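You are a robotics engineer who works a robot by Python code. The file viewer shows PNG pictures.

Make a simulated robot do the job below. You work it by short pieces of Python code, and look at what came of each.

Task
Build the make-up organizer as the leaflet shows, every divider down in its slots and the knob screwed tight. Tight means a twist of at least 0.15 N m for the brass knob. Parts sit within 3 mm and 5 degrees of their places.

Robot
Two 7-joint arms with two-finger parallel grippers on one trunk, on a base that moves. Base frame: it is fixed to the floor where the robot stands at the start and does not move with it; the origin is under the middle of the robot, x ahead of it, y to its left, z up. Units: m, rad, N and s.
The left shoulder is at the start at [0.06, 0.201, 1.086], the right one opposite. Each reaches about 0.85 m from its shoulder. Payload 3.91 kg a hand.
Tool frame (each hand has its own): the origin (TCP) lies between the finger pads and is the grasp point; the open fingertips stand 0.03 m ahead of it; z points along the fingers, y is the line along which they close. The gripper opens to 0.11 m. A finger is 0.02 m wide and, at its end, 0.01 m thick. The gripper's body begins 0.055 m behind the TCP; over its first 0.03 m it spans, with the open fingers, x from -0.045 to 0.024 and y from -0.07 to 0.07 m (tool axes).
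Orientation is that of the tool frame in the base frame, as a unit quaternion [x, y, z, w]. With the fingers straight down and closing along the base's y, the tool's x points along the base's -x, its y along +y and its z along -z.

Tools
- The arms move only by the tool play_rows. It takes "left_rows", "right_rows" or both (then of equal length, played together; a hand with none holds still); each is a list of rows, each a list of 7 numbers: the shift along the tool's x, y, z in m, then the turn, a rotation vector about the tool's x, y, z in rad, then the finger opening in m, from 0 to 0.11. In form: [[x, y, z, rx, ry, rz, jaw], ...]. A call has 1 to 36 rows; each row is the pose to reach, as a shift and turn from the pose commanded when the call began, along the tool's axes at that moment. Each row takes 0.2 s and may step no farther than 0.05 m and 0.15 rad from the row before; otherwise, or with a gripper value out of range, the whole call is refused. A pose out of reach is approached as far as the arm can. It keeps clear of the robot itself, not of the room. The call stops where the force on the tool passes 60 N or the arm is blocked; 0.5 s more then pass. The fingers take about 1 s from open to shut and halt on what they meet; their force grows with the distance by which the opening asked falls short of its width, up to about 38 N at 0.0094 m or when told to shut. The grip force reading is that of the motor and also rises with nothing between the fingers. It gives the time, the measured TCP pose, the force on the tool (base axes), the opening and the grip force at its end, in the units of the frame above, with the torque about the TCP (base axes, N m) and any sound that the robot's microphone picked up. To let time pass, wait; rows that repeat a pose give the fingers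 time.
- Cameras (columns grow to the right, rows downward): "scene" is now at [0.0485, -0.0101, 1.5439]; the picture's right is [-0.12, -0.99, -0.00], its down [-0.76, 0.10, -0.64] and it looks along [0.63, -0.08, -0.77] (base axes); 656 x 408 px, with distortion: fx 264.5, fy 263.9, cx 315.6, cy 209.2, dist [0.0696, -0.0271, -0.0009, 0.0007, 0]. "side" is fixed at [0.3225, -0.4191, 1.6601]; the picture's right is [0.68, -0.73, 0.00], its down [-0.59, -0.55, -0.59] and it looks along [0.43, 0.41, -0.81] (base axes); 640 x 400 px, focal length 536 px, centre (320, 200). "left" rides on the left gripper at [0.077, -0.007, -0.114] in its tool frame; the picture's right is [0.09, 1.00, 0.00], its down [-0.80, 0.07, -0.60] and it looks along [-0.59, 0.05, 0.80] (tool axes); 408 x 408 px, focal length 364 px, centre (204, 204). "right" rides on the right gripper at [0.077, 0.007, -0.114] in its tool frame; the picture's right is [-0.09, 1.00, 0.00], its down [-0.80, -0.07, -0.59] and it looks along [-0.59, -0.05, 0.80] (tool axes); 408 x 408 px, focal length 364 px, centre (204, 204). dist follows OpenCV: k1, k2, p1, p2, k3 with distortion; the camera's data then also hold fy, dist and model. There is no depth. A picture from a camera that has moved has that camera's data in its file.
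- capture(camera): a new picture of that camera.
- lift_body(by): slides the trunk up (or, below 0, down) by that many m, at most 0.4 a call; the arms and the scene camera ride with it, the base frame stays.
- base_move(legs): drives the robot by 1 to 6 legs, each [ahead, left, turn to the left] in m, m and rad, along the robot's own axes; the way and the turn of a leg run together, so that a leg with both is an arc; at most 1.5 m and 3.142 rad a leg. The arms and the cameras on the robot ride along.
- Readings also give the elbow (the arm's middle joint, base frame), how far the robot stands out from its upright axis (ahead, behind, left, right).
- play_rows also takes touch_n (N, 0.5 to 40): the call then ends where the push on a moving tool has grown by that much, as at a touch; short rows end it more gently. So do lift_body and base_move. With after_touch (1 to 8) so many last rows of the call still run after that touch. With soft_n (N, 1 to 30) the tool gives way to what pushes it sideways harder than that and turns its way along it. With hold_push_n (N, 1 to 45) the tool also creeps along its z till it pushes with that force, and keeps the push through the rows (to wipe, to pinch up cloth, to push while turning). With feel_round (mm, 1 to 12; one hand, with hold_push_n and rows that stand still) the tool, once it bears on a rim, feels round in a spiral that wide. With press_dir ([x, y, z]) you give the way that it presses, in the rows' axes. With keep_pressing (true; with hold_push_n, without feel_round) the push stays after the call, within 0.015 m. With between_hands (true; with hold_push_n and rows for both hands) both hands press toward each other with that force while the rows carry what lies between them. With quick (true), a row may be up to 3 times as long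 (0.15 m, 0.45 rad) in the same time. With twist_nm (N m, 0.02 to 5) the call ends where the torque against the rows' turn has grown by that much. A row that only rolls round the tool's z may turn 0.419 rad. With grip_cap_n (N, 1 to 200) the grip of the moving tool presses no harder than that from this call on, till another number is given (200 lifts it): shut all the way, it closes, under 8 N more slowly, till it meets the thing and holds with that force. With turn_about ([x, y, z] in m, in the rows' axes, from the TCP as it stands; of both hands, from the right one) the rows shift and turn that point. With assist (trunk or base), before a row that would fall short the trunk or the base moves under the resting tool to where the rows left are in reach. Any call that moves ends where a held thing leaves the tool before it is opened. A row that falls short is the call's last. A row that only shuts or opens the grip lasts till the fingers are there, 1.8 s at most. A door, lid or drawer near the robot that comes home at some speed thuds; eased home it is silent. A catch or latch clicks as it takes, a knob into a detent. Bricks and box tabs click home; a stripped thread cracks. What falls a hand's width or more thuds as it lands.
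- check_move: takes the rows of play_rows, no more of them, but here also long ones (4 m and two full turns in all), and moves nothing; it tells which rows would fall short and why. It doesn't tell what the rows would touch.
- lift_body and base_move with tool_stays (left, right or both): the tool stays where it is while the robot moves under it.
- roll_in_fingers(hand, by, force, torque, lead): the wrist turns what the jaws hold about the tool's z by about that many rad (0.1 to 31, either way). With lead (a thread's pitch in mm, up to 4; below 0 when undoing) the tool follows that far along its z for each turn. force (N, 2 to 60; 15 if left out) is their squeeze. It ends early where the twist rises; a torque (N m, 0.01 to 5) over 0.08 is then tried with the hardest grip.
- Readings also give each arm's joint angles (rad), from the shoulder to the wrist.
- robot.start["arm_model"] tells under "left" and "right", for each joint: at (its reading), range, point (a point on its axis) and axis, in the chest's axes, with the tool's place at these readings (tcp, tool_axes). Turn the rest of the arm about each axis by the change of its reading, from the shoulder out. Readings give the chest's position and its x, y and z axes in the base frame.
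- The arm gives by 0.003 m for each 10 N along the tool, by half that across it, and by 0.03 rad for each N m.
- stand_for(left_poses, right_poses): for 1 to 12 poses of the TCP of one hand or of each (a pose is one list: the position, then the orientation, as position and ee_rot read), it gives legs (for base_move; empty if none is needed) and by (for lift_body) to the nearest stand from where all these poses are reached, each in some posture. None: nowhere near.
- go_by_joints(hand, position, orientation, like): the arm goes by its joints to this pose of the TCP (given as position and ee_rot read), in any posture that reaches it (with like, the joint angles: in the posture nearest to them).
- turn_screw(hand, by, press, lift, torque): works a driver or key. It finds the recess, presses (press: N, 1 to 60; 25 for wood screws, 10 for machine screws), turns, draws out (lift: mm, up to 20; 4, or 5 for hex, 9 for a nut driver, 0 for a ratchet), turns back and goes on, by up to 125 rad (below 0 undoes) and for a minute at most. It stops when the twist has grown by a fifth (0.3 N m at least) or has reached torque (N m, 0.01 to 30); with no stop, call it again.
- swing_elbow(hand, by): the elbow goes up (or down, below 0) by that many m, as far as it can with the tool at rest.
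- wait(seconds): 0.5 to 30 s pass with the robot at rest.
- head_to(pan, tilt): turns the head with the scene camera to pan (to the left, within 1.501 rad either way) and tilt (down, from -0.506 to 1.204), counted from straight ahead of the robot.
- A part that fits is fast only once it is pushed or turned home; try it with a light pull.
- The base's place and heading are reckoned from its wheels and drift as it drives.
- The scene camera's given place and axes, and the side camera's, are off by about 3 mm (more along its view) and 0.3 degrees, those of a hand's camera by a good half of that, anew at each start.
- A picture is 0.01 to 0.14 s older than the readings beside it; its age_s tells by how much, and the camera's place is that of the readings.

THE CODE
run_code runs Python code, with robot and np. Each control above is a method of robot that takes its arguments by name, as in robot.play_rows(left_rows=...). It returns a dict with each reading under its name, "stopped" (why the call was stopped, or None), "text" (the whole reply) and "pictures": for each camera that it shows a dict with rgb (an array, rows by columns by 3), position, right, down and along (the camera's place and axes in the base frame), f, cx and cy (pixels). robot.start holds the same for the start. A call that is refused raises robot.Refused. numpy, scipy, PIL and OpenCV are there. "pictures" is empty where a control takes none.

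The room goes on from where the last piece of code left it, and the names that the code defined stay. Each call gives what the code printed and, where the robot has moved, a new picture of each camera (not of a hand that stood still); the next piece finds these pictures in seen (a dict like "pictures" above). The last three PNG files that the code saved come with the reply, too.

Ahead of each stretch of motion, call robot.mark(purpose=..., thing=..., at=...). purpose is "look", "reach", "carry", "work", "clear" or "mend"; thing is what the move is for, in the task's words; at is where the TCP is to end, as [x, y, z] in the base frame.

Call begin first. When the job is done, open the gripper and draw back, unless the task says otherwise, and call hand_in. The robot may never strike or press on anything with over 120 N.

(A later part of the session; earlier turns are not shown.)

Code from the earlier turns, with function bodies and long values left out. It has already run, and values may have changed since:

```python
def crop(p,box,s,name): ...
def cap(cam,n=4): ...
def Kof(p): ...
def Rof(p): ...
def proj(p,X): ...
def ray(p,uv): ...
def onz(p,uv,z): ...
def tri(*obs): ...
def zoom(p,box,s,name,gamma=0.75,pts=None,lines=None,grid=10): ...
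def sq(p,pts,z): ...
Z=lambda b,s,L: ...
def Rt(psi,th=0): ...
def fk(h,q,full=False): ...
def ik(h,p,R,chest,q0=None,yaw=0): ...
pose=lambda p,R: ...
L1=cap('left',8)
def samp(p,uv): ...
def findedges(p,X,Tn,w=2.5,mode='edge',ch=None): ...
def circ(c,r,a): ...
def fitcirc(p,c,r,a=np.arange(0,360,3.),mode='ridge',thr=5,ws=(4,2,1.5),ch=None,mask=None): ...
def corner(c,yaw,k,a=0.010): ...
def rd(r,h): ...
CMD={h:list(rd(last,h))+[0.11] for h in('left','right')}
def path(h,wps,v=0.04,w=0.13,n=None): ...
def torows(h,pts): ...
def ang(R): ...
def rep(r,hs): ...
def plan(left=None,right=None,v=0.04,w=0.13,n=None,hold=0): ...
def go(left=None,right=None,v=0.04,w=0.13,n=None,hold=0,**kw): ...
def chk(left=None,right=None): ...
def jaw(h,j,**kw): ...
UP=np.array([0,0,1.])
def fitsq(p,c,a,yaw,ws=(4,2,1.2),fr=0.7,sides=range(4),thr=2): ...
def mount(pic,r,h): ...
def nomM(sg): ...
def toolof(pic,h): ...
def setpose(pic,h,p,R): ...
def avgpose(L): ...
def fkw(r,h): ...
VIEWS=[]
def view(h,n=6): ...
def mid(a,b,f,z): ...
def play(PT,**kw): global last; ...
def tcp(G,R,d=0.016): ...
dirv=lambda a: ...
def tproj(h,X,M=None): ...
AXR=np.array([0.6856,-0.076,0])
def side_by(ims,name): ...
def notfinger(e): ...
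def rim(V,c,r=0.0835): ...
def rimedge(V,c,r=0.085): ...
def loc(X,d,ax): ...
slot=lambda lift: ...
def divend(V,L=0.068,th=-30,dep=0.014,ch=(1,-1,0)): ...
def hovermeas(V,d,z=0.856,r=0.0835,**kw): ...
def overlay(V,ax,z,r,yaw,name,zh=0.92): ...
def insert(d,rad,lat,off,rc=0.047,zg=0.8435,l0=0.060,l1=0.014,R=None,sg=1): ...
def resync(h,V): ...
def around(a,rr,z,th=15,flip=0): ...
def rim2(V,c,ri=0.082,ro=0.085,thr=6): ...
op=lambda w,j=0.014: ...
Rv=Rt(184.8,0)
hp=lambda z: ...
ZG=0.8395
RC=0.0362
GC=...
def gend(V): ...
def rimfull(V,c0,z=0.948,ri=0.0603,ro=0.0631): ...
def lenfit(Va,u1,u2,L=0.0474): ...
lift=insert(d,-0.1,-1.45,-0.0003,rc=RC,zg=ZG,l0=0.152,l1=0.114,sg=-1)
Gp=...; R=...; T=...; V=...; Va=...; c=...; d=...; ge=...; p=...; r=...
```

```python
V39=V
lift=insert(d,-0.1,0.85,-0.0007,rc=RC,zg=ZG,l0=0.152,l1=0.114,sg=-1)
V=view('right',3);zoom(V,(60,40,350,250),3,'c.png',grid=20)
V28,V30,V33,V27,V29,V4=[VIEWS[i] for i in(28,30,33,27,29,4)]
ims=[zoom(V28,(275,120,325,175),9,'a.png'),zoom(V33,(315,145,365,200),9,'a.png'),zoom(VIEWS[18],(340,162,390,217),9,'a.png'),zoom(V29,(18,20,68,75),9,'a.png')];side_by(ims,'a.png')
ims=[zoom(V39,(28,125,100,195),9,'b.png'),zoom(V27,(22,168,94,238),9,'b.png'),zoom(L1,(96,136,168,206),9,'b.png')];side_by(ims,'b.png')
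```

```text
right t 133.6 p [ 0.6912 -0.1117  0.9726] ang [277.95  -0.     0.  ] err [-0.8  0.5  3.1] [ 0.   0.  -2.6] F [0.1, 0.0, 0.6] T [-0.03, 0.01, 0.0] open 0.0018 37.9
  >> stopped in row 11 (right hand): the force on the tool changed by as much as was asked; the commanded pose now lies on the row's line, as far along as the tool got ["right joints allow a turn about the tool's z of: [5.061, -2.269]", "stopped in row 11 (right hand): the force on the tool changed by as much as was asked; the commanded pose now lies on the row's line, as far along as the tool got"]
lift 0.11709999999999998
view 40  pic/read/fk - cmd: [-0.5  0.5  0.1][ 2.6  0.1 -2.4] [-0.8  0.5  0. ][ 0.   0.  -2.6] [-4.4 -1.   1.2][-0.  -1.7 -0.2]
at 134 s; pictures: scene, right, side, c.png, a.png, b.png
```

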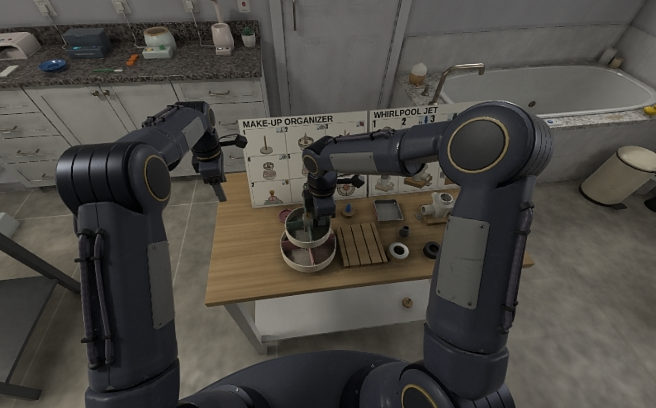

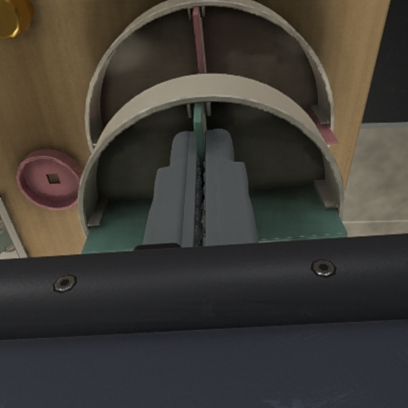

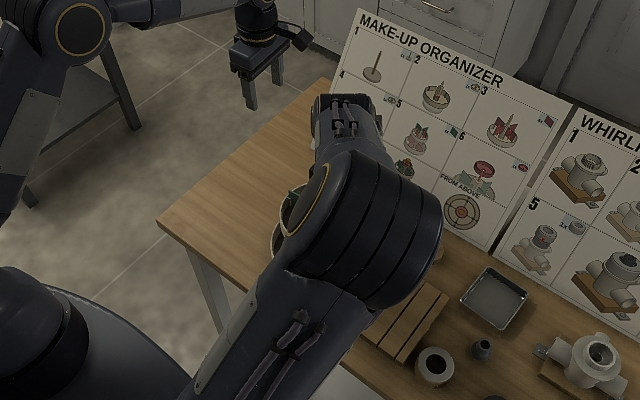

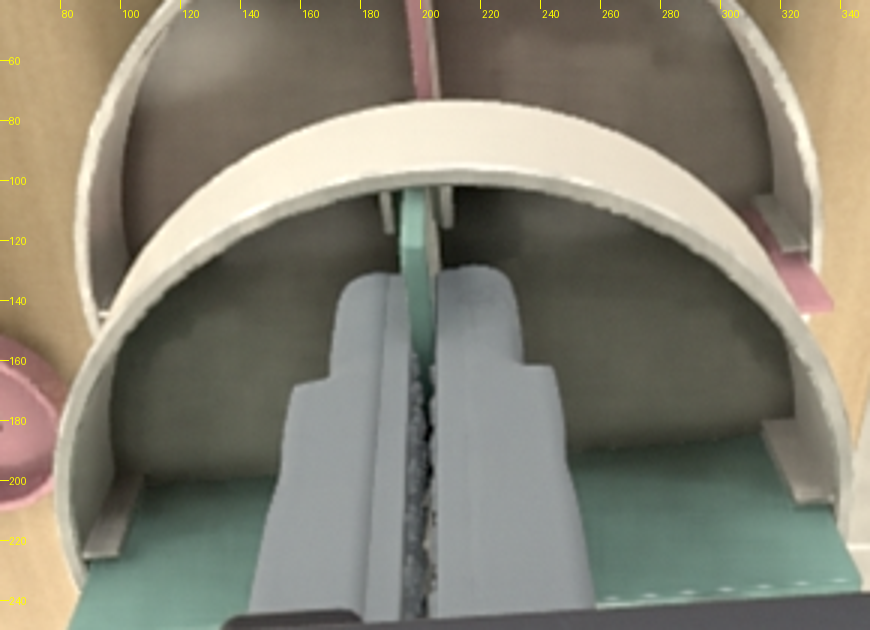

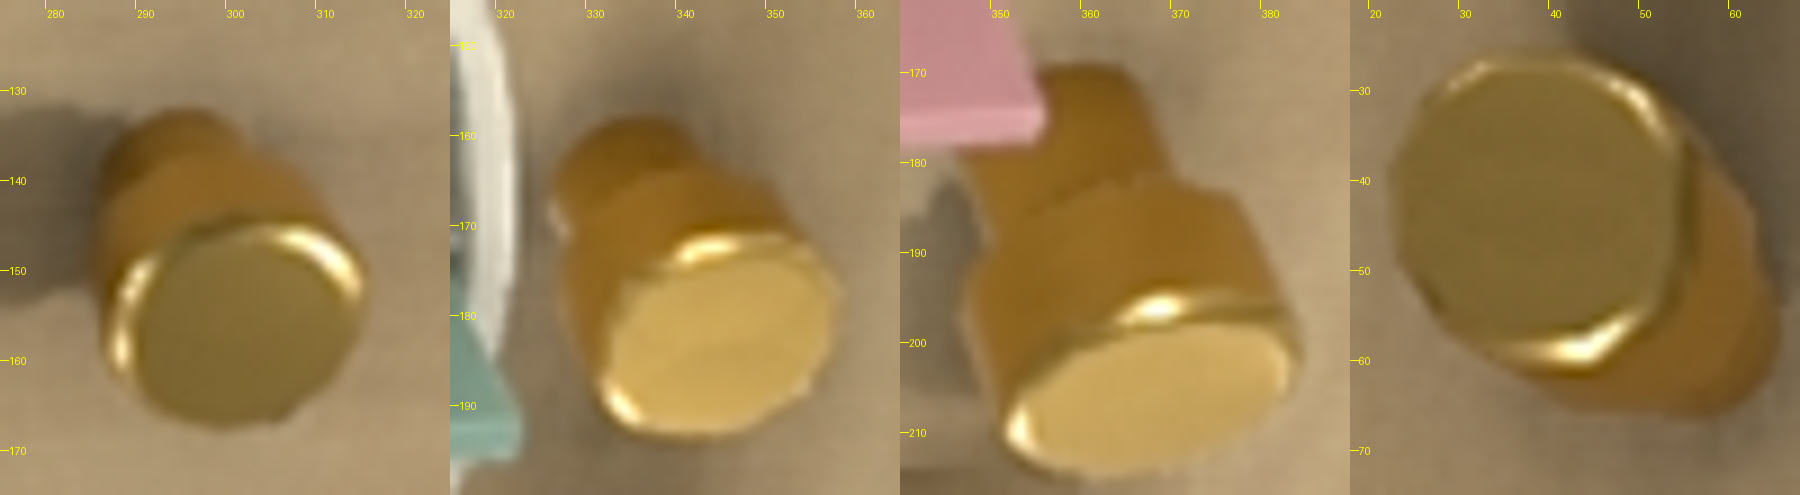

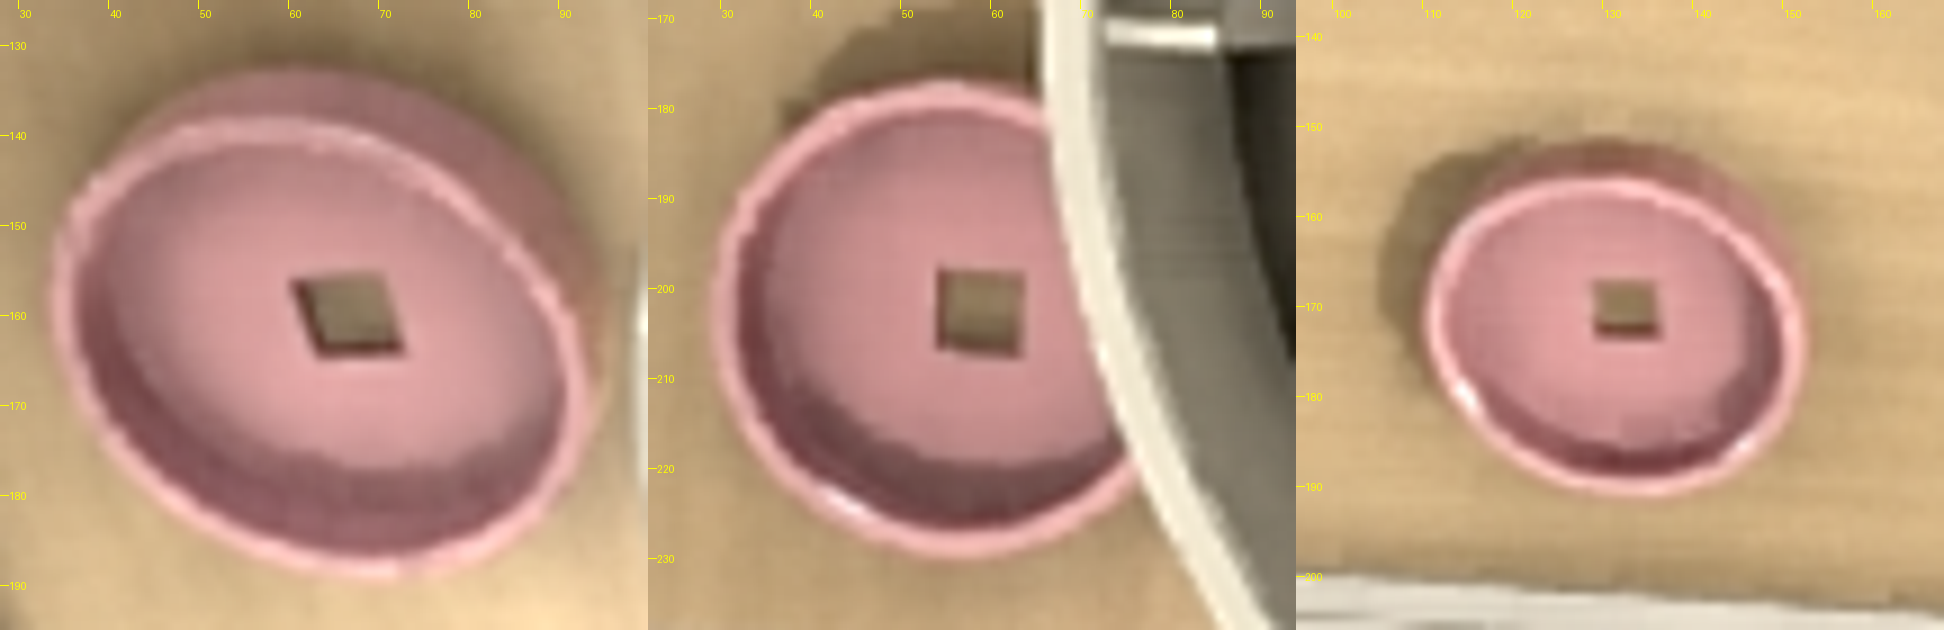

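```python
resync('right',V)
V18=VIEWS[18]
kt=tri((V28,(275+241/9,120+333/9)),(V33,(315+(720-450)/9,145+343/9)),(V18,(340+(1156-900)/9,162+399/9)));print('knob top',kt, onz(V29,(18+(1532-1350)/9,20+205/9),kt[0][2]))
K=kt[0];a=np.arange(0,361,10.)
def kl(Vv): return [proj(Vv,circ(K-UP*dz,r_,a)[0]) for dz,r_ in((0,0.011),(0.002,0.0125),(0.018,0.0125),(0.033,0.008))]
ims=[zoom(Vv,b,9,'a.png',lines=kl(Vv)) for Vv,b in((V28,(275,120,325,175)),(V33,(315,145,365,200)),(V18,(340,162,390,217)))];side_by(ims,'a.png')
dh=tri((V39,(28+347/9,125+315/9)),(V30,(265.5,160.5)),(V33,(387.3,17.3)));print('dish hole R',dh)
print('L',tri((V27,(22+(980-648)/9,168+312/9)),(V29,(21.5,214.3)),(V4,(40.5,207))))
for Vv,u in((V39,(66.5,160)),(V30,(265.5,160.5)),(V33,(387.3,17.3)),(V27,(58.9,202.7)),(V29,(21.5,214.3))):
    f=fitsq(Vv,onz(Vv,u,0.802),0.0107,9.5,ws=(1.2,1,0.8));print(f,[fitcirc(Vv,(f[0][0],f[0][1],z),0.0265,ws=(3,2,1.5))[:2] for z in(0.812,)])
```

```text
knob top (array([ 0.8215, -0.1399,  0.8356]), [array([-0.19, -0.47]), array([-0.51, -0.2 ]), array([1.18, 0.4 ])]) [ 0.8192 -0.1407  0.8356]
dish hole R (array([ 0.8247, -0.0024,  0.8058]), [array([-0.33,  0.62]), array([-0.79, -0.72]), array([ 0.44, -0.41])])
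L (array([ 0.8237, -0.0036,  0.801 ]), [array([-0.4, -0.5]), array([-0.67, -0.67]), array([1.04, 1.16])])
(array([ 0.8255, -0.0007,  0.802 ]), np.float64(0.01072), np.float64(7.37), 60, np.float64(0.097)) [(array([ 0.8256, -0.0009,  0.812 ]), np.float64(0.027680469656009482))]
(array([ 0.8279, -0.0006,  0.802 ]), np.float64(0.01068), np.float64(8.73), 60, np.float64(0.1)) [(array([ 0.8277, -0.0003,  0.812 ]), np.float64(0.027956192684655174))]
(array([ 0.8262, -0.0034,  0.802 ]), np.float64(0.01068), np.float64(6.62), 60, np.float64(0.073)) [(array([ 0.8265, -0.0034,  0.812 ]), np.float64(0.02776341636908183))]
(array([ 0.8228, -0.0032,  0.802 ]), np.float64(0.01085), np.float64(8.73), 60, np.float64(0.097)) [(array([ 0.8227, -0.0033,  0.812 ]), np.float64(0.027405149219487543))]
(array([ 0.8226, -0.0031,  0.802 ]), np.float64(0.01075), np.float64(7.08), 60, np.float64(0.08)) [(array([ 0.8226, -0.0033,  0.812 ]), np.float64(0.027396775859388264))]
at 134 s; pictures: a.png
```

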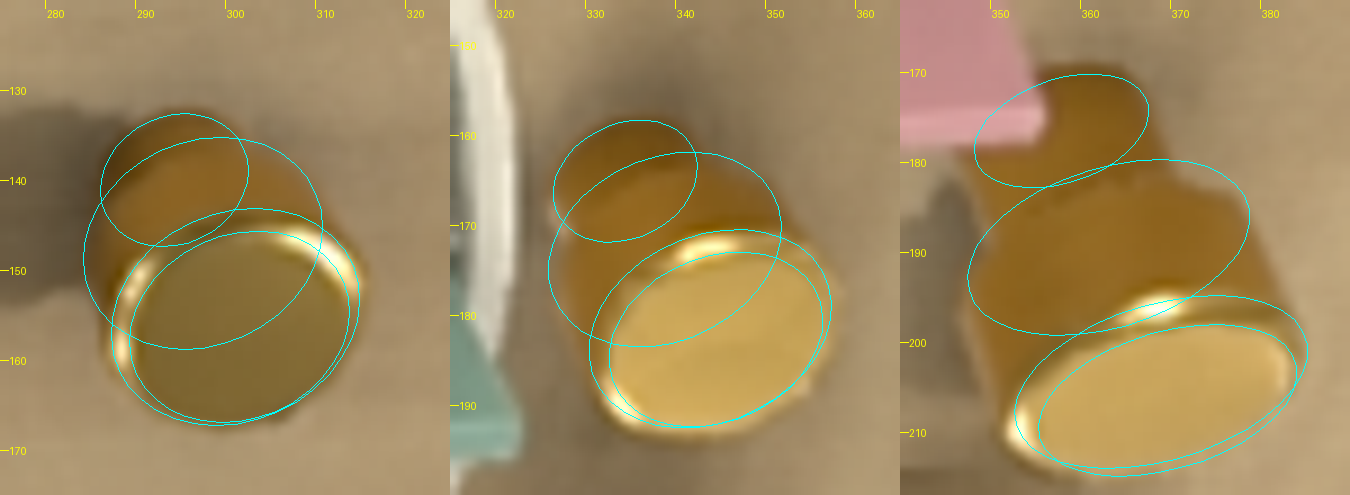

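```python
p,R=CMD['right'][:2];Rk=Rt(278,0);WR=np.array([0.79,-0.285,1.0])
robot.mark(purpose='clear',thing='fourth green divider',at=list(WR))
jaw('right',0.014)
D=np.array([0.823,-0.003,0.801]);Rdish=Rt(278,0);Td=D+UP*0.0325
robot.mark(purpose='reach',thing='pink dish',at=list(Td))
PR=path('right',[(p+UP*0.032,R,0.014),(p+np.array([0.015,-0.05,0.045]),R,0.022),(WR,Rk,0.042)],v=0.028)
PL=path('left',[(Td+np.array([-0.003,0.04,0.12]),Rdish,0.07),(Td+UP*0.045,Rdish,0.07)],v=0.028)
N=len(PL)+4
play({'left':[tuple(CMD['left'])]*4+PL,'right':PR+[PR[-1]]*(N-len(PR))})
V=view('left');zoom(V,(0,0,408,260),3.4,'a.png',grid=20,pts=proj(V,[D+UP*0.002]))
C=cap('scene',4);zoom(C,(270,195,350,280),10,'c.png')
```

```text
right t 134.3 p [ 0.6909 -0.1133  0.9716] ang [277.95   0.09   0.08] err [-1.1 -1.1 -1.1] [ 1.3  1.5 -2.6] F [0.2, 0.1, -0.4] T [0.01, -0.02, -0.04] open 0.0137 0.1
  >> None ['left_mean force: [0.05, -0.01, -0.17]', 'right_mean force: [-0.11, -0.25, -0.05]', "right joints allow a turn about the tool's z of: [5.061, -2.269]"]
left t 137.7 p [ 0.8257 -0.0054  0.8768] ang [278.11   0.25   0.06] err [ 2.7 -2.4 -1.7] [4.1 1.7 2. ] F [0.3, 0.7, 0.5] T [0.0, -0.03, 0.02] open 0.0687 0.0
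right t 137.7 p [ 0.7888 -0.2863  0.9986] ang [278.11  -0.01  -0.16] err [-1.2 -1.3 -1.4] [ 0.2 -2.8  2. ] F [0.3, 0.3, -0.1] T [0.03, 0.01, 0.03] open 0.0409 0.0
  >> None ["left joints allow a turn about the tool's z of: [5.236, -1.222]", "right joints allow a turn about the tool's z of: [5.236, -1.745]"]
view 41  pic/read/fk - cmd: [-0.  -1.7 -0.4][ 2.7 -0.1  2.7] [ 2.7 -2.4 -1.7][4.1 1.7 2. ] [-2.6 -0.6  0.4][ 3.1 -1.3  1.6]
at 138 s; pictures: scene, right, left, side, a.png, c.png
```

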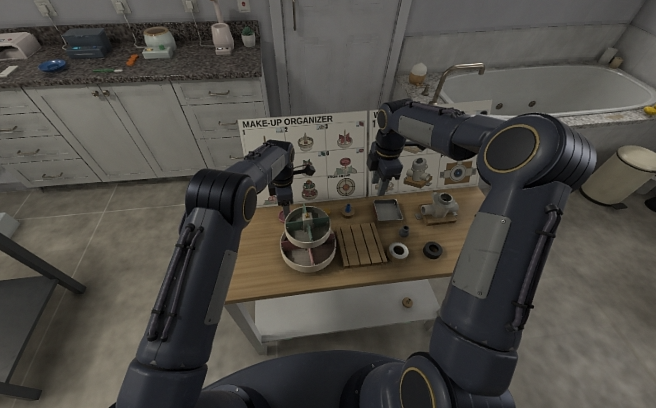

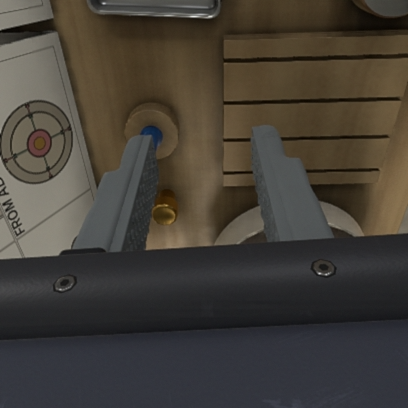

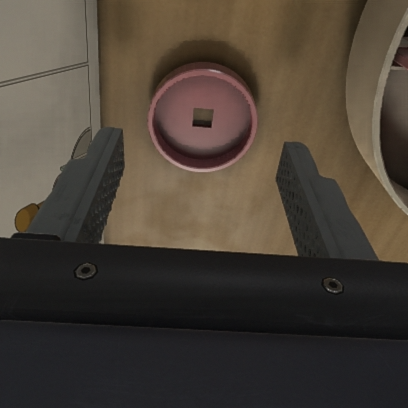

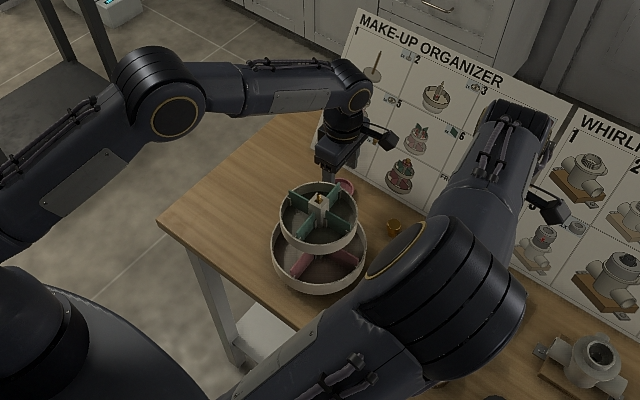

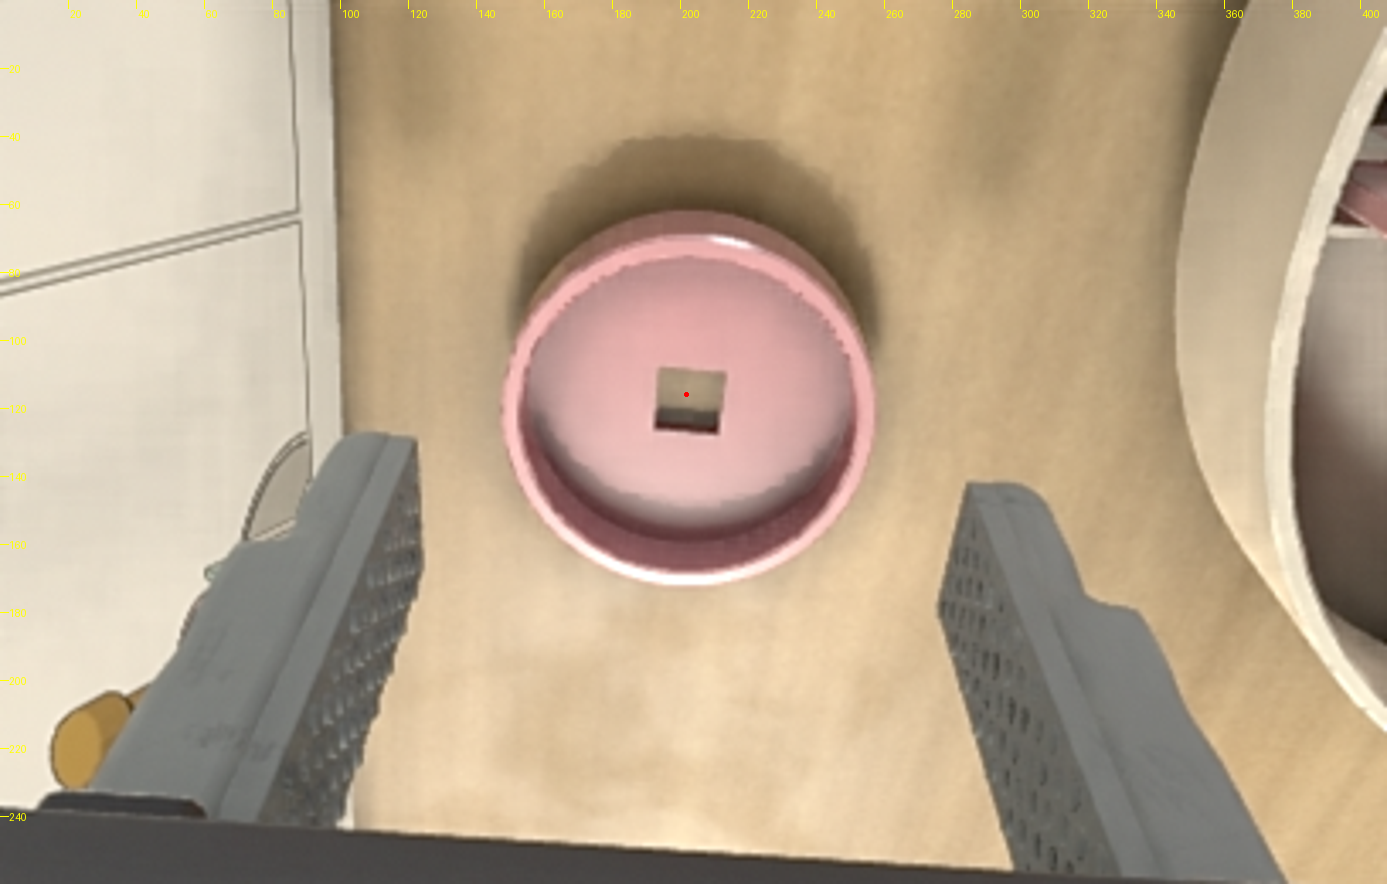

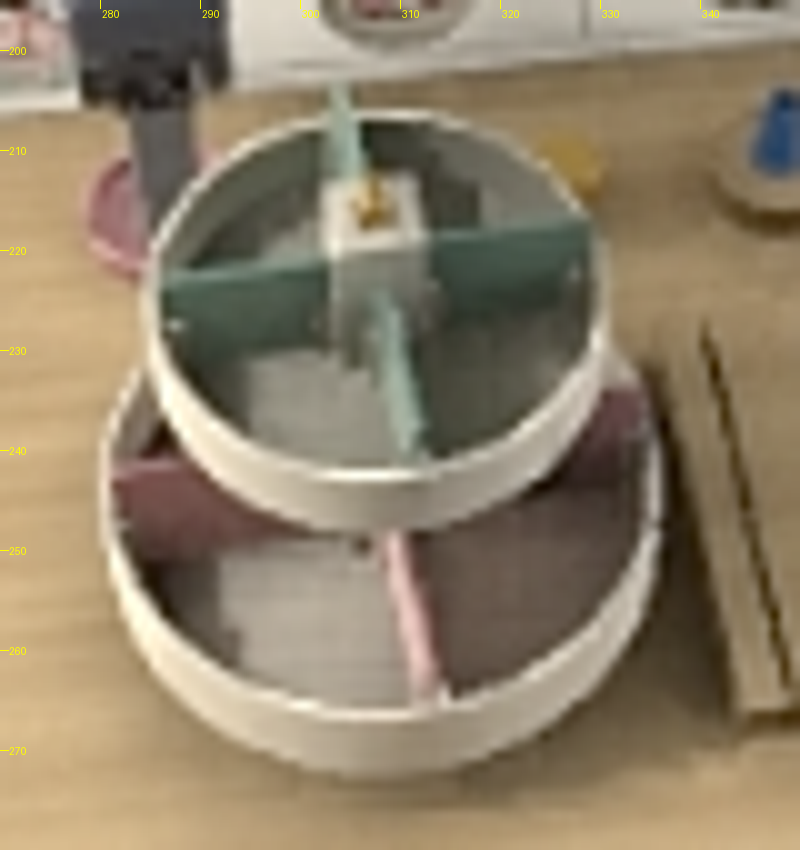

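```python
Vd=V;f=fitsq(V,onz(V,(202.7,117.8),0.803),0.0107,8,ws=(1.5,1,0.8),fr=0.8);cr=fitcirc(V,f[0]+UP*0.01,0.029,mode='edge',ws=(2.5,2,1.5))[:2];print(f,cr)
D=np.array([(f[0][0]+cr[0][0])/2,(f[0][1]+cr[0][1])/2,0.801]);dy=(2*f[2]+7.9)/3;print(D,dy);assert abs(dy-8)<2.5 and np.linalg.norm(D[:2]-[0.823,-0.003])<0.003
Rdish=Rt(270+dy,0);Td=D+UP*0.033
r=go(left=[(Td,Rdish,0.069)],v=0.014)
Vd2=view('left',4)
assert abs(r['left_wrist_force'][2])<3
jaw('left',0.0,grip_cap_n=20)
Vd3=view('left',4)
for Vv in(Vd2,Vd3):
    f=fitsq(Vv,D+UP*0.002,0.0107,8,ws=(4,2,1.2),fr=0.8);print(f)
side_by([zoom(Vv,(120,80,290,230),4,'b.png') for Vv in(Vd2,Vd3)],'b.png')
```

```text
(array([ 0.8223, -0.002 ,  0.803 ]), np.float64(0.01078), np.float64(7.58), 60, np.float64(0.059)) (array([ 0.8223, -0.0021,  0.813 ]), np.float64(0.028500477549171385))
[ 0.8223 -0.0021  0.801 ] 7.686666666666667
left t 138.8 p [ 0.8228 -0.0031  0.8338] ang [278.11   0.16  -0.01] err [ 0.5 -1.  -0.2] [2.8 0.2 7.4] F [-0.2, -1.5, 1.0] T [0.02, 0.0, -0.01] open 0.0687 0.1
  >> None ["left joints allow a turn about the tool's z of: [5.236, -1.222]"]
view 42  pic/read/fk - cmd: [-0.2 -2.2 -0.1][1.  0.3 8.8] [ 0.5 -1.  -0.2][2.8 0.2 7.4] [-2.2 -1.6  0.6][ 0.6 -1.2  8.5]
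left t 140.4 p [ 0.8225 -0.0035  0.8341] ang [277.62  -0.14   0.33] err [ 0.2 -1.4  0.1] [-3.2  5.5 -1.2] F [0.0, -0.5, -0.5] T [0.0, 0.02, 0.01] open 0.0575 18.0
  >> None ['left_mean force: [-0.14, 0.03, -0.06]', 'right_mean force: [-0.17, -0.05, -0.25]', "left joints allow a turn about the tool's z of: [5.236, -1.222]"]
view 43  pic/read/fk - cmd: [-0.5 -2.   0.3][-2.   5.5  0.8] [ 0.2 -1.4  0.1][-3.2  5.5 -1.2] [-2.6 -1.2  0.5][-1.5  3.4 -0.6]
(array([ 0.8217, -0.0019,  0.803 ]), np.float64(0.01072), np.float64(6.8), 60, np.float64(0.05))
(array([ 0.8219, -0.0017,  0.803 ]), np.float64(0.01072), np.float64(7.28), 60, np.float64(0.054))
at 140 s; pictures: scene, left, side, b.png
```

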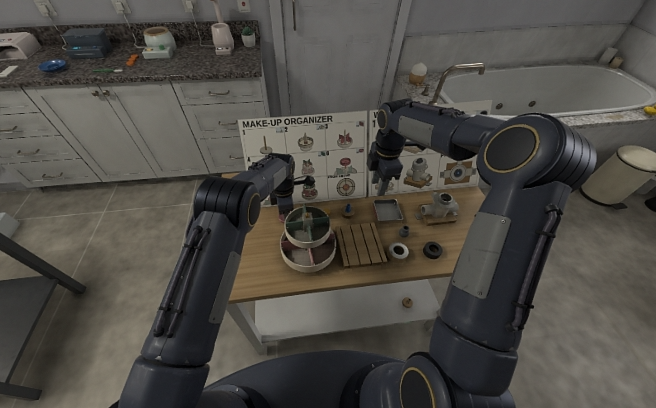

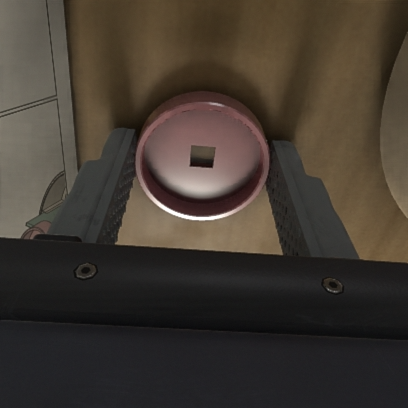

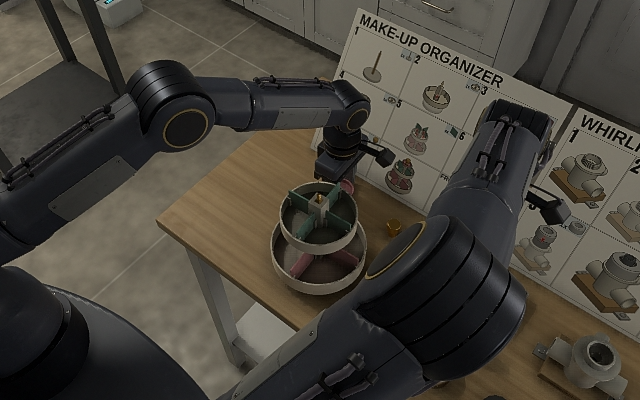

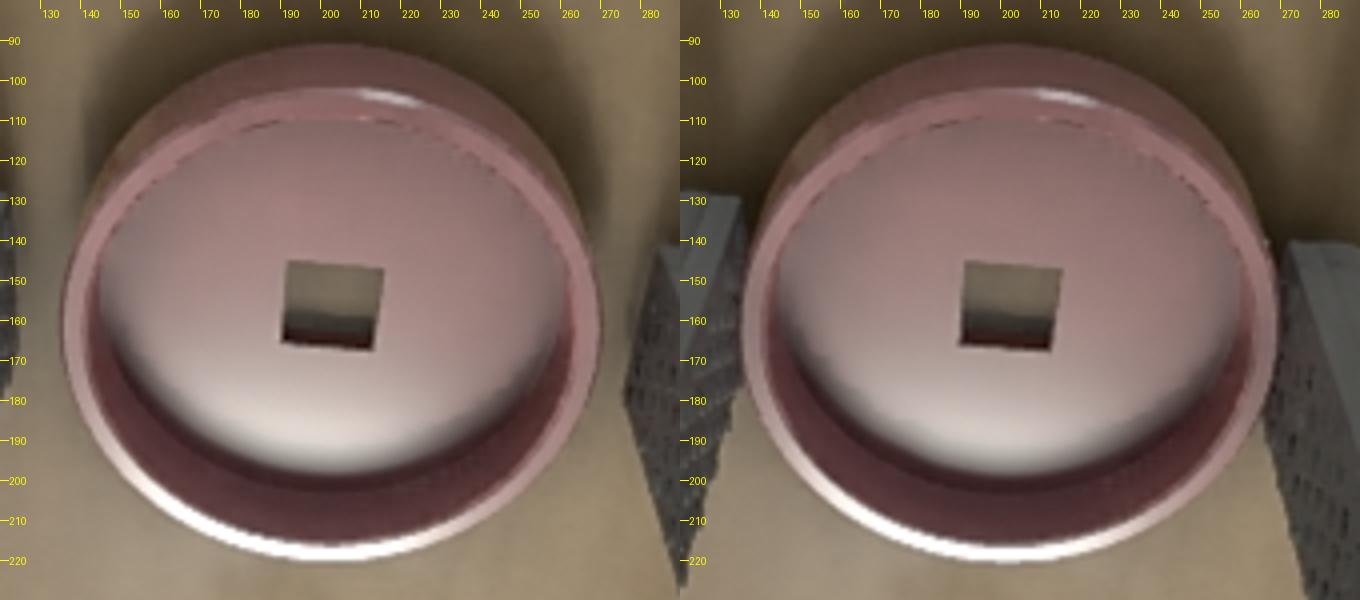

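```python
p,R=CMD['left'][:2];hole_t=R.T@(f[0]-p);Rp=Rt(278.9,0);ax=np.array([0.6844,-0.0757,0]);hp=lambda z:ax+UP*z-Rp@hole_t
top=hp(0.803+0.201)
robot.mark(purpose='carry',thing='pink dish',at=list(hp(0.983)))
r=go(left=[(p+UP*0.05,R,0),(mid(p,top,0.1,p[2]+0.16),R,0),(mid(p,top,0.5,p[2]+0.218),Rp,0),(mid(p,top,0.92,p[2]+0.215),Rp,0),(top,Rp,0)],v=0.03)
V=view('left');zoom(V,(60,40,350,250),4.5,'a.png',grid=20);zoom(V,(180,135,225,180),20,'b.png',grid=5)
S=cap('side',4);zoom(S,(275,150,365,250),9,'c.png')
```

```text
left t 143.4 p [ 0.6855 -0.0772  1.034 ] ang [278.92  -0.09  -0.07] err [ 0.6 -1.1 -1. ] [-1.3 -1.5  0.4] F [1.2, -0.2, 0.1] T [0.0, 0.01, -0.02] open 0.0575 17.6
  >> None ["left joints allow a turn about the tool's z of: [5.76, -1.396]"]
view 44  pic/read/fk - cmd: [-0.7 -0.5 -0.3][-1.9  0.3  1.9] [ 0.6 -1.1 -1. ][-1.3 -1.5  0.4] [-2.2 -0.9 -0.1][-2.5  0.3  2. ]
at 143 s; pictures: scene, left, side, a.png, b.png, c.png
```

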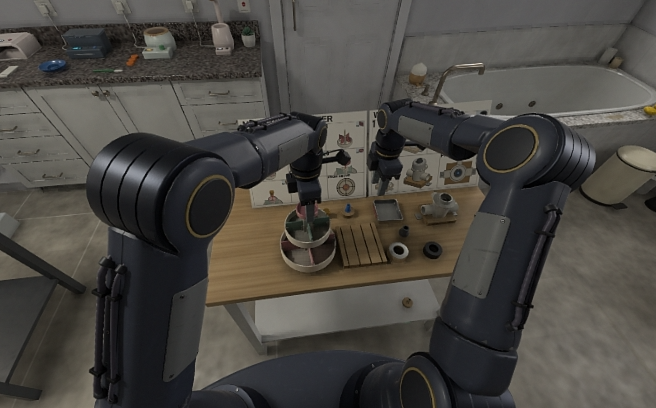

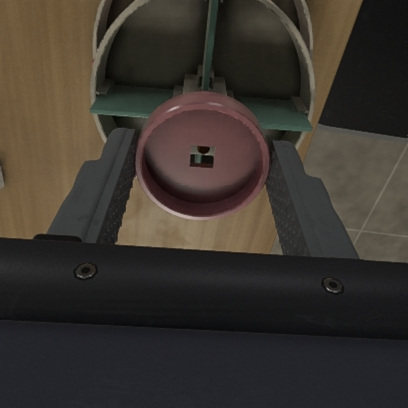

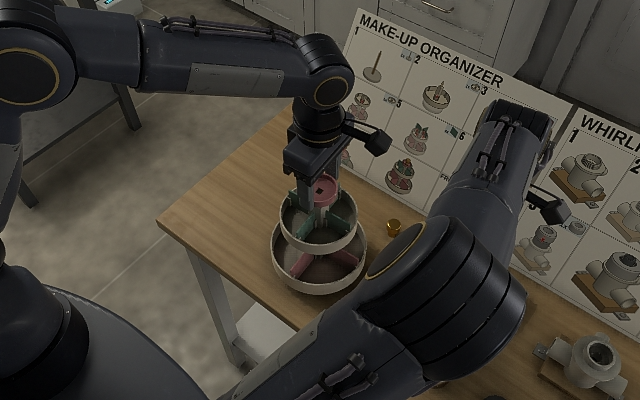

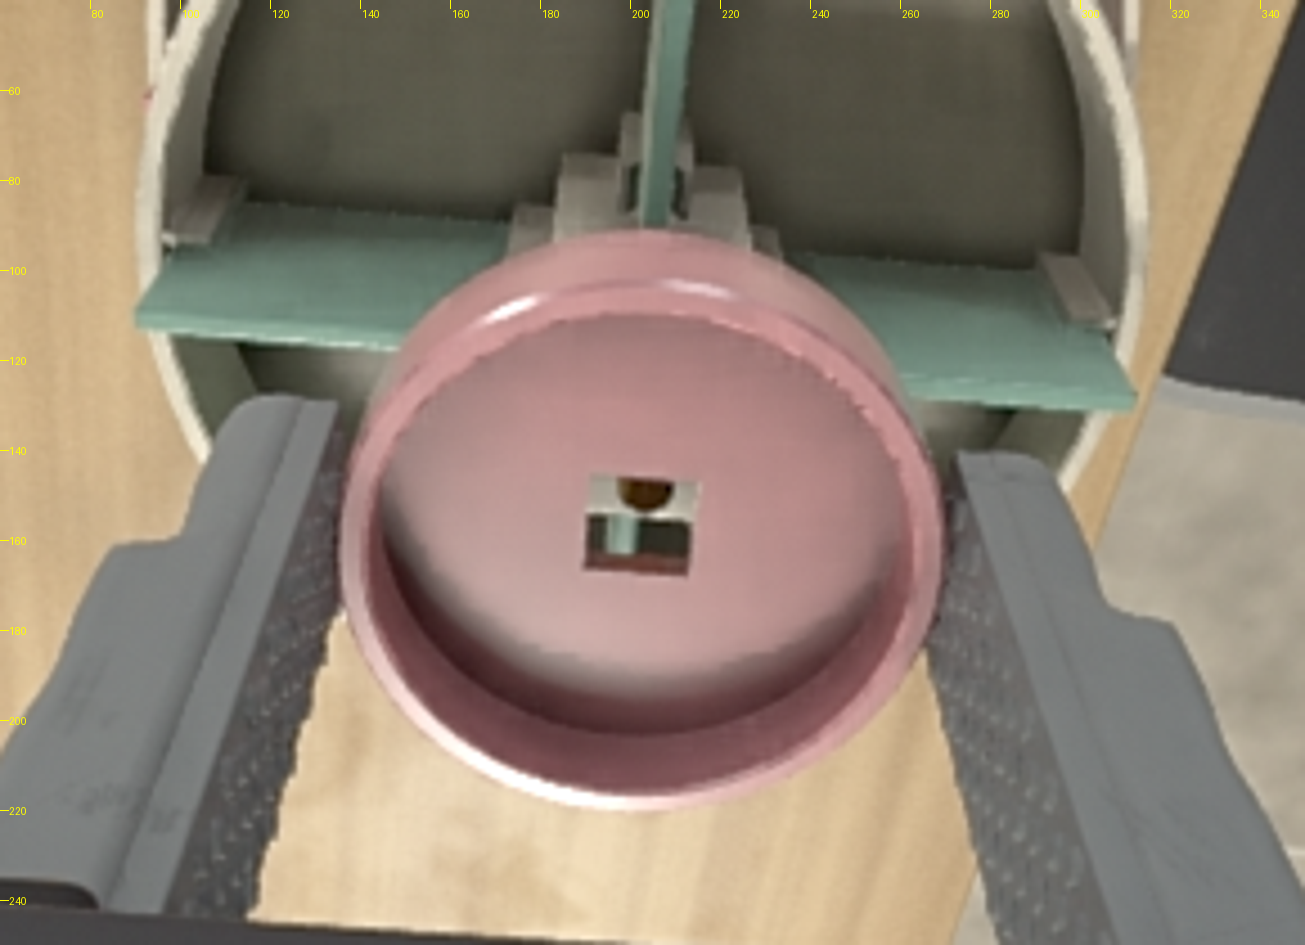

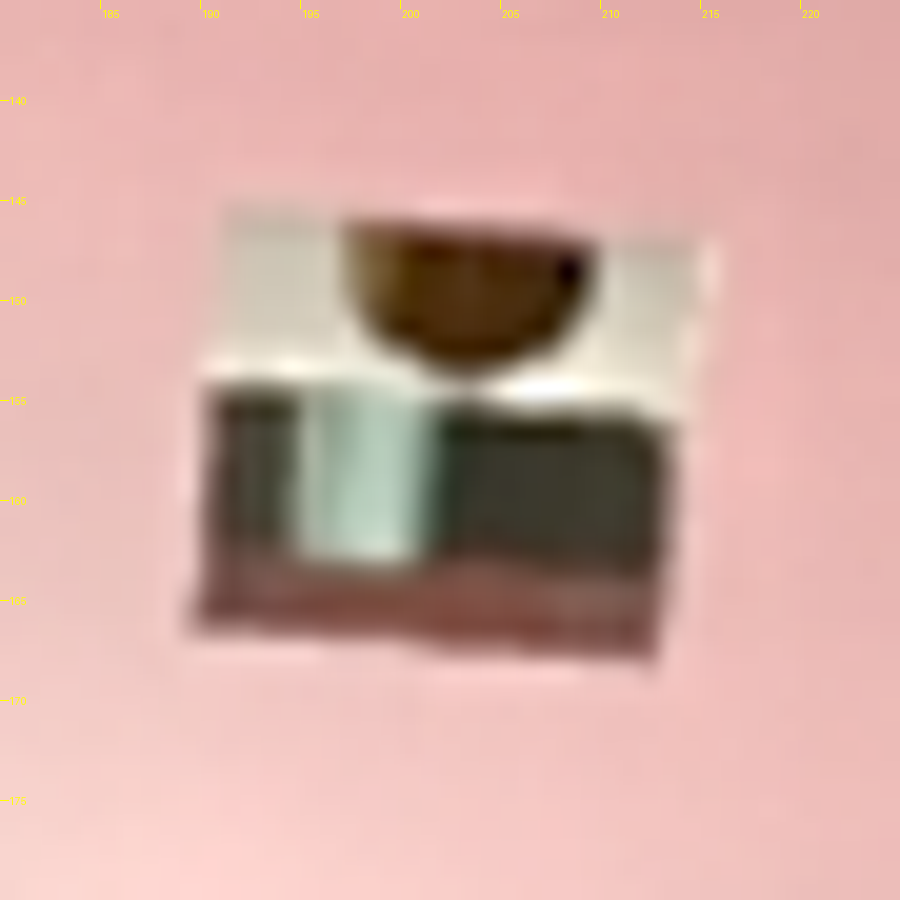

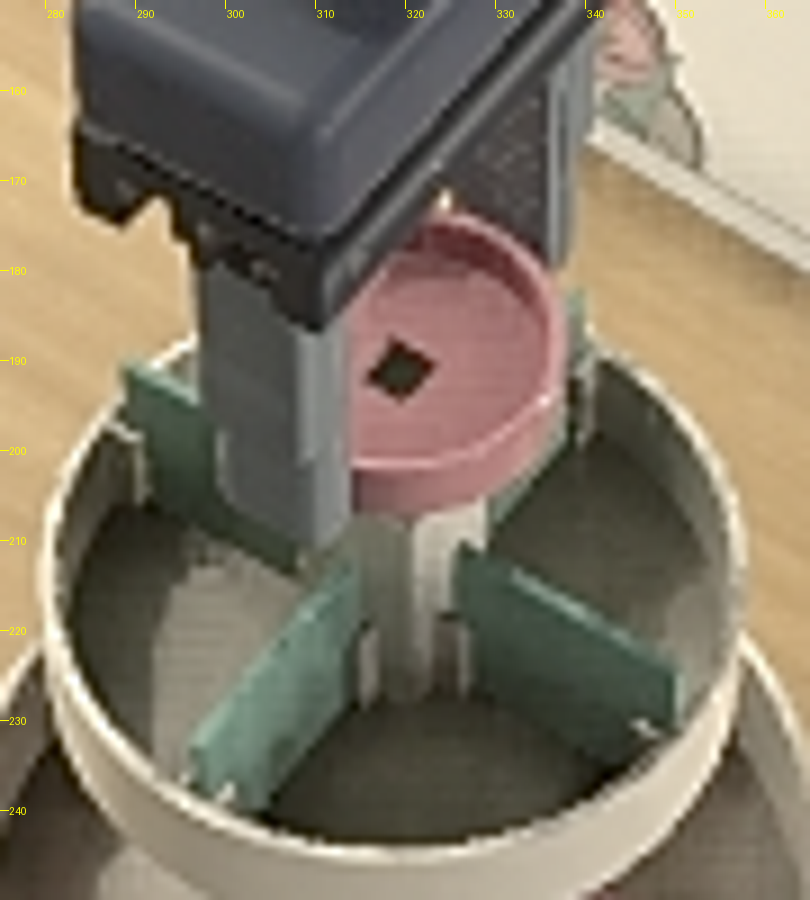

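```python
hole=fitsq(V,onz(V,(202.2,156.7),1.004),0.0107,8.5,ws=(1.5,1.2,1))
hubedge=onz(V,(202.3,155.1),0.9804)+dirv(278.7)*0.01185;stud=onz(V,(203.3,153.8),0.996)+dirv(278.7)*0.0028
cr=rimfull(V,ax);print(hole,hubedge,stud,cr)
tg=(hubedge+stud+cr[0])/3;dl=(tg-hole[0])*[1,1,0];print(dl);assert np.linalg.norm(dl)<0.002
ax=ax+dl
r=go(left=[(hp(1.000),Rp,0),(hp(0.978),Rp,0)],v=0.004,touch_n=4)
print('hole z',CMD['left'][0][2]-hp(0)[2])
V=view('left');zoom(V,(120,80,290,230),7,'a.png',grid=20)
S=cap('side',4);zoom(S,(275,150,365,250),9,'c.png')
```

```text
(array([ 0.6844, -0.0756,  1.004 ]), np.float64(0.01066), np.float64(8.63), 58, np.float64(0.053)) [ 0.6834 -0.0757  0.9804] [ 0.6838 -0.0759  0.996 ] (array([ 0.6843, -0.0759,  0.9488]), 206, np.float64(0.2))
[-0.0006 -0.0002 -0.    ]
left t 145.4 p [ 0.6856 -0.0768  1.0138] ang [278.92  -0.07   0.09] err [ 1.3 -0.5  4.8] [-1.5  1.3  0.4] F [0.1, 0.6, -1.0] T [0.01, 0.0, -0.06] open 0.0575 18.2
  >> stopped in row 8 (left hand): the force on the tool changed by as much as was asked; the commanded pose now lies on the row's line, as far along as the tool got ["left joints allow a turn about the tool's z of: [5.76, -1.396]", "stopped in row 8 (left hand): the force on the tool changed by as much as was asked; the commanded pose now lies on the row's line, as far along as the tool got"]
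hole z 0.9828
view 45  pic/read/fk - cmd: [ 0.7 -1.7  0.4][-1.3  0.6  2.2] [ 1.3 -0.5  0. ][-1.5  1.3  0.4] [-2.2 -1.1  0.8][-1.6 -1.  -0.5]
at 145 s; pictures: scene, left, side, a.png, c.png
```

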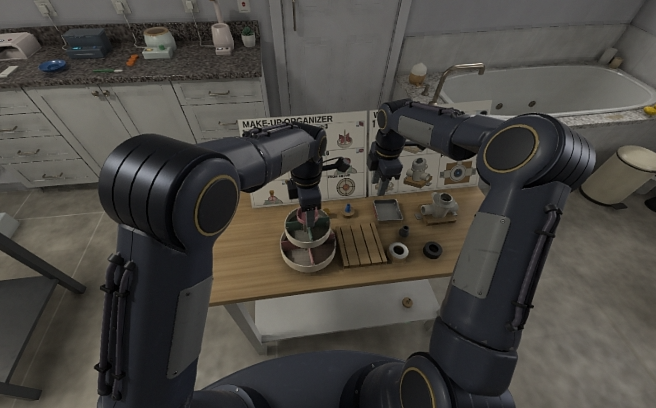

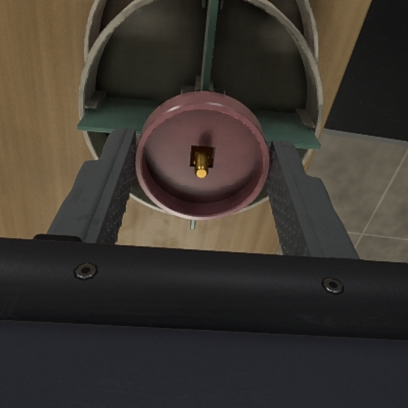

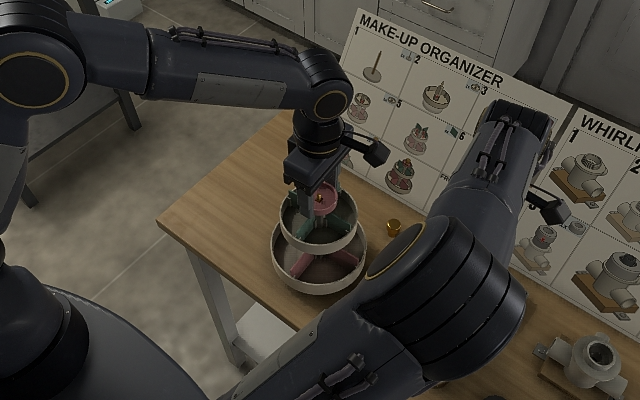

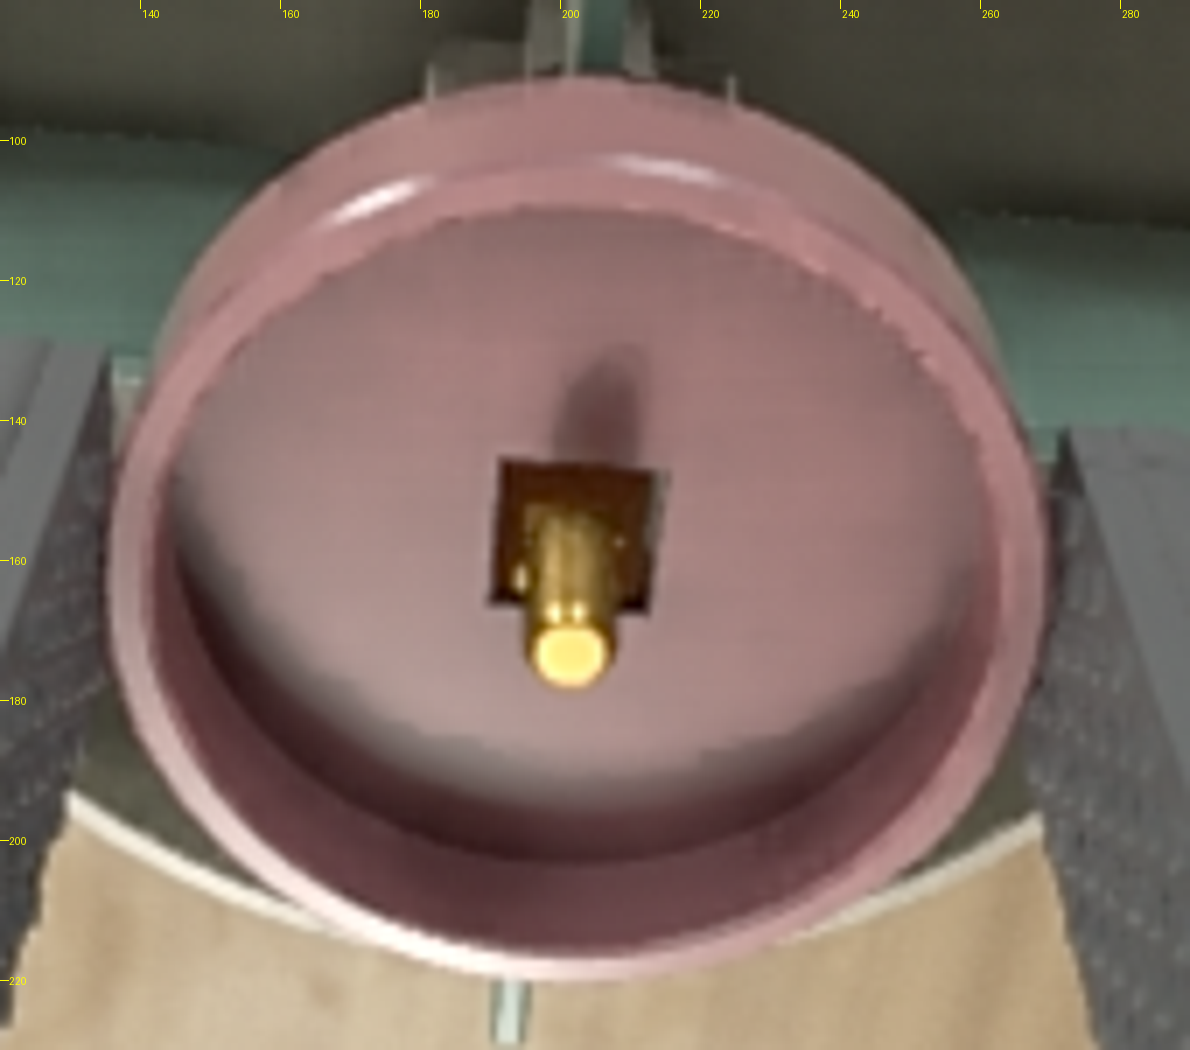

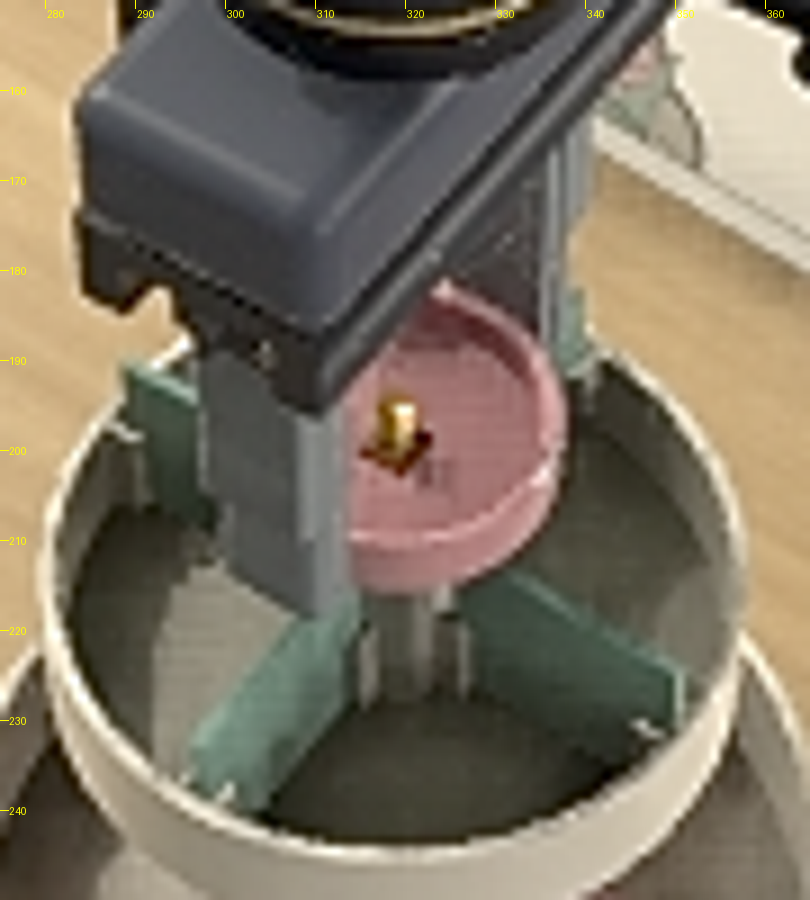

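```python
p,R=CMD['left'][:2];WL=np.array([0.60,0.19,1.09])
robot.mark(purpose='clear',thing='pink dish',at=list(WL))
jaw('left',0.075)
K=np.array([0.8215,-0.1397,0.835]);Tk=K+UP*0.0145
robot.mark(purpose='reach',thing='brass knob',at=list(Tk))
PL=path('left',[(p+UP*0.03,R,0.075),(p+np.array([-0.012,0.05,0.055]),R,0.08),(WL,R,0.09)],v=0.032)
PR=path('right',[(Tk+np.array([-0.002,-0.02,0.08]),Rk,0.042),(Tk+UP*0.032,Rk,0.042)],v=0.025)
N=max(len(PL),len(PR)+4)
play({'left':PL+[PL[-1]]*(N-len(PL)),'right':[tuple(CMD['right'])]*(N-len(PR))+PR})
V=view('right');zoom(V,(130,70,280,200),8,'a.png',grid=10,lines=kl(V))
S=cap('side',4);zoom(S,(260,160,380,300),7,'c.png')
```

```text
left t 146.2 p [ 0.6858 -0.0766  1.0141] ang [278.92  -0.07   0.09] err [ 1.5 -0.3  0.3] [-1.5  1.3  0.4] F [-0.6, -0.2, 0.0] T [0.01, -0.01, -0.01] open 0.0742 0.0
  >> None ['left_mean force: [0.25, 0.14, -0.16]', 'right_mean force: [-0.08, -0.14, 0.16]', "left joints allow a turn about the tool's z of: [5.76, -1.396]"]
left t 150.0 p [0.6011 0.1878 1.0886] ang [278.92  -0.34  -0.14] err [ 1.1 -2.2 -1.4] [-5.4 -3.3  0.4] F [-0.3, 0.2, -0.4] T [-0.01, -0.03, 0.0] open 0.0899 0.1
right t 150.0 p [ 0.8211 -0.1406  0.8808] ang [278.03  -0.01  -0.16] err [-0.4 -0.9 -0.7] [ 0.2 -2.8  0.5] F [-0.2, -0.2, -0.2] T [-0.02, 0.01, 0.0] open 0.0409 0.0
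  >> None ["left joints allow a turn about the tool's z of: [4.887, -2.443]", "right joints allow a turn about the tool's z of: [4.887, -1.92]"]
view 46  pic/read/fk - cmd: [-0.2 -1.3  0.1][-1.9 -2.9  0.2] [-0.4 -0.9 -0.7][ 0.2 -2.8  0.5] [-3.2 -1.2  1.9][ 0.6 -4.8  2.2]
at 150 s; pictures: scene, right, left, side, a.png, c.png
```

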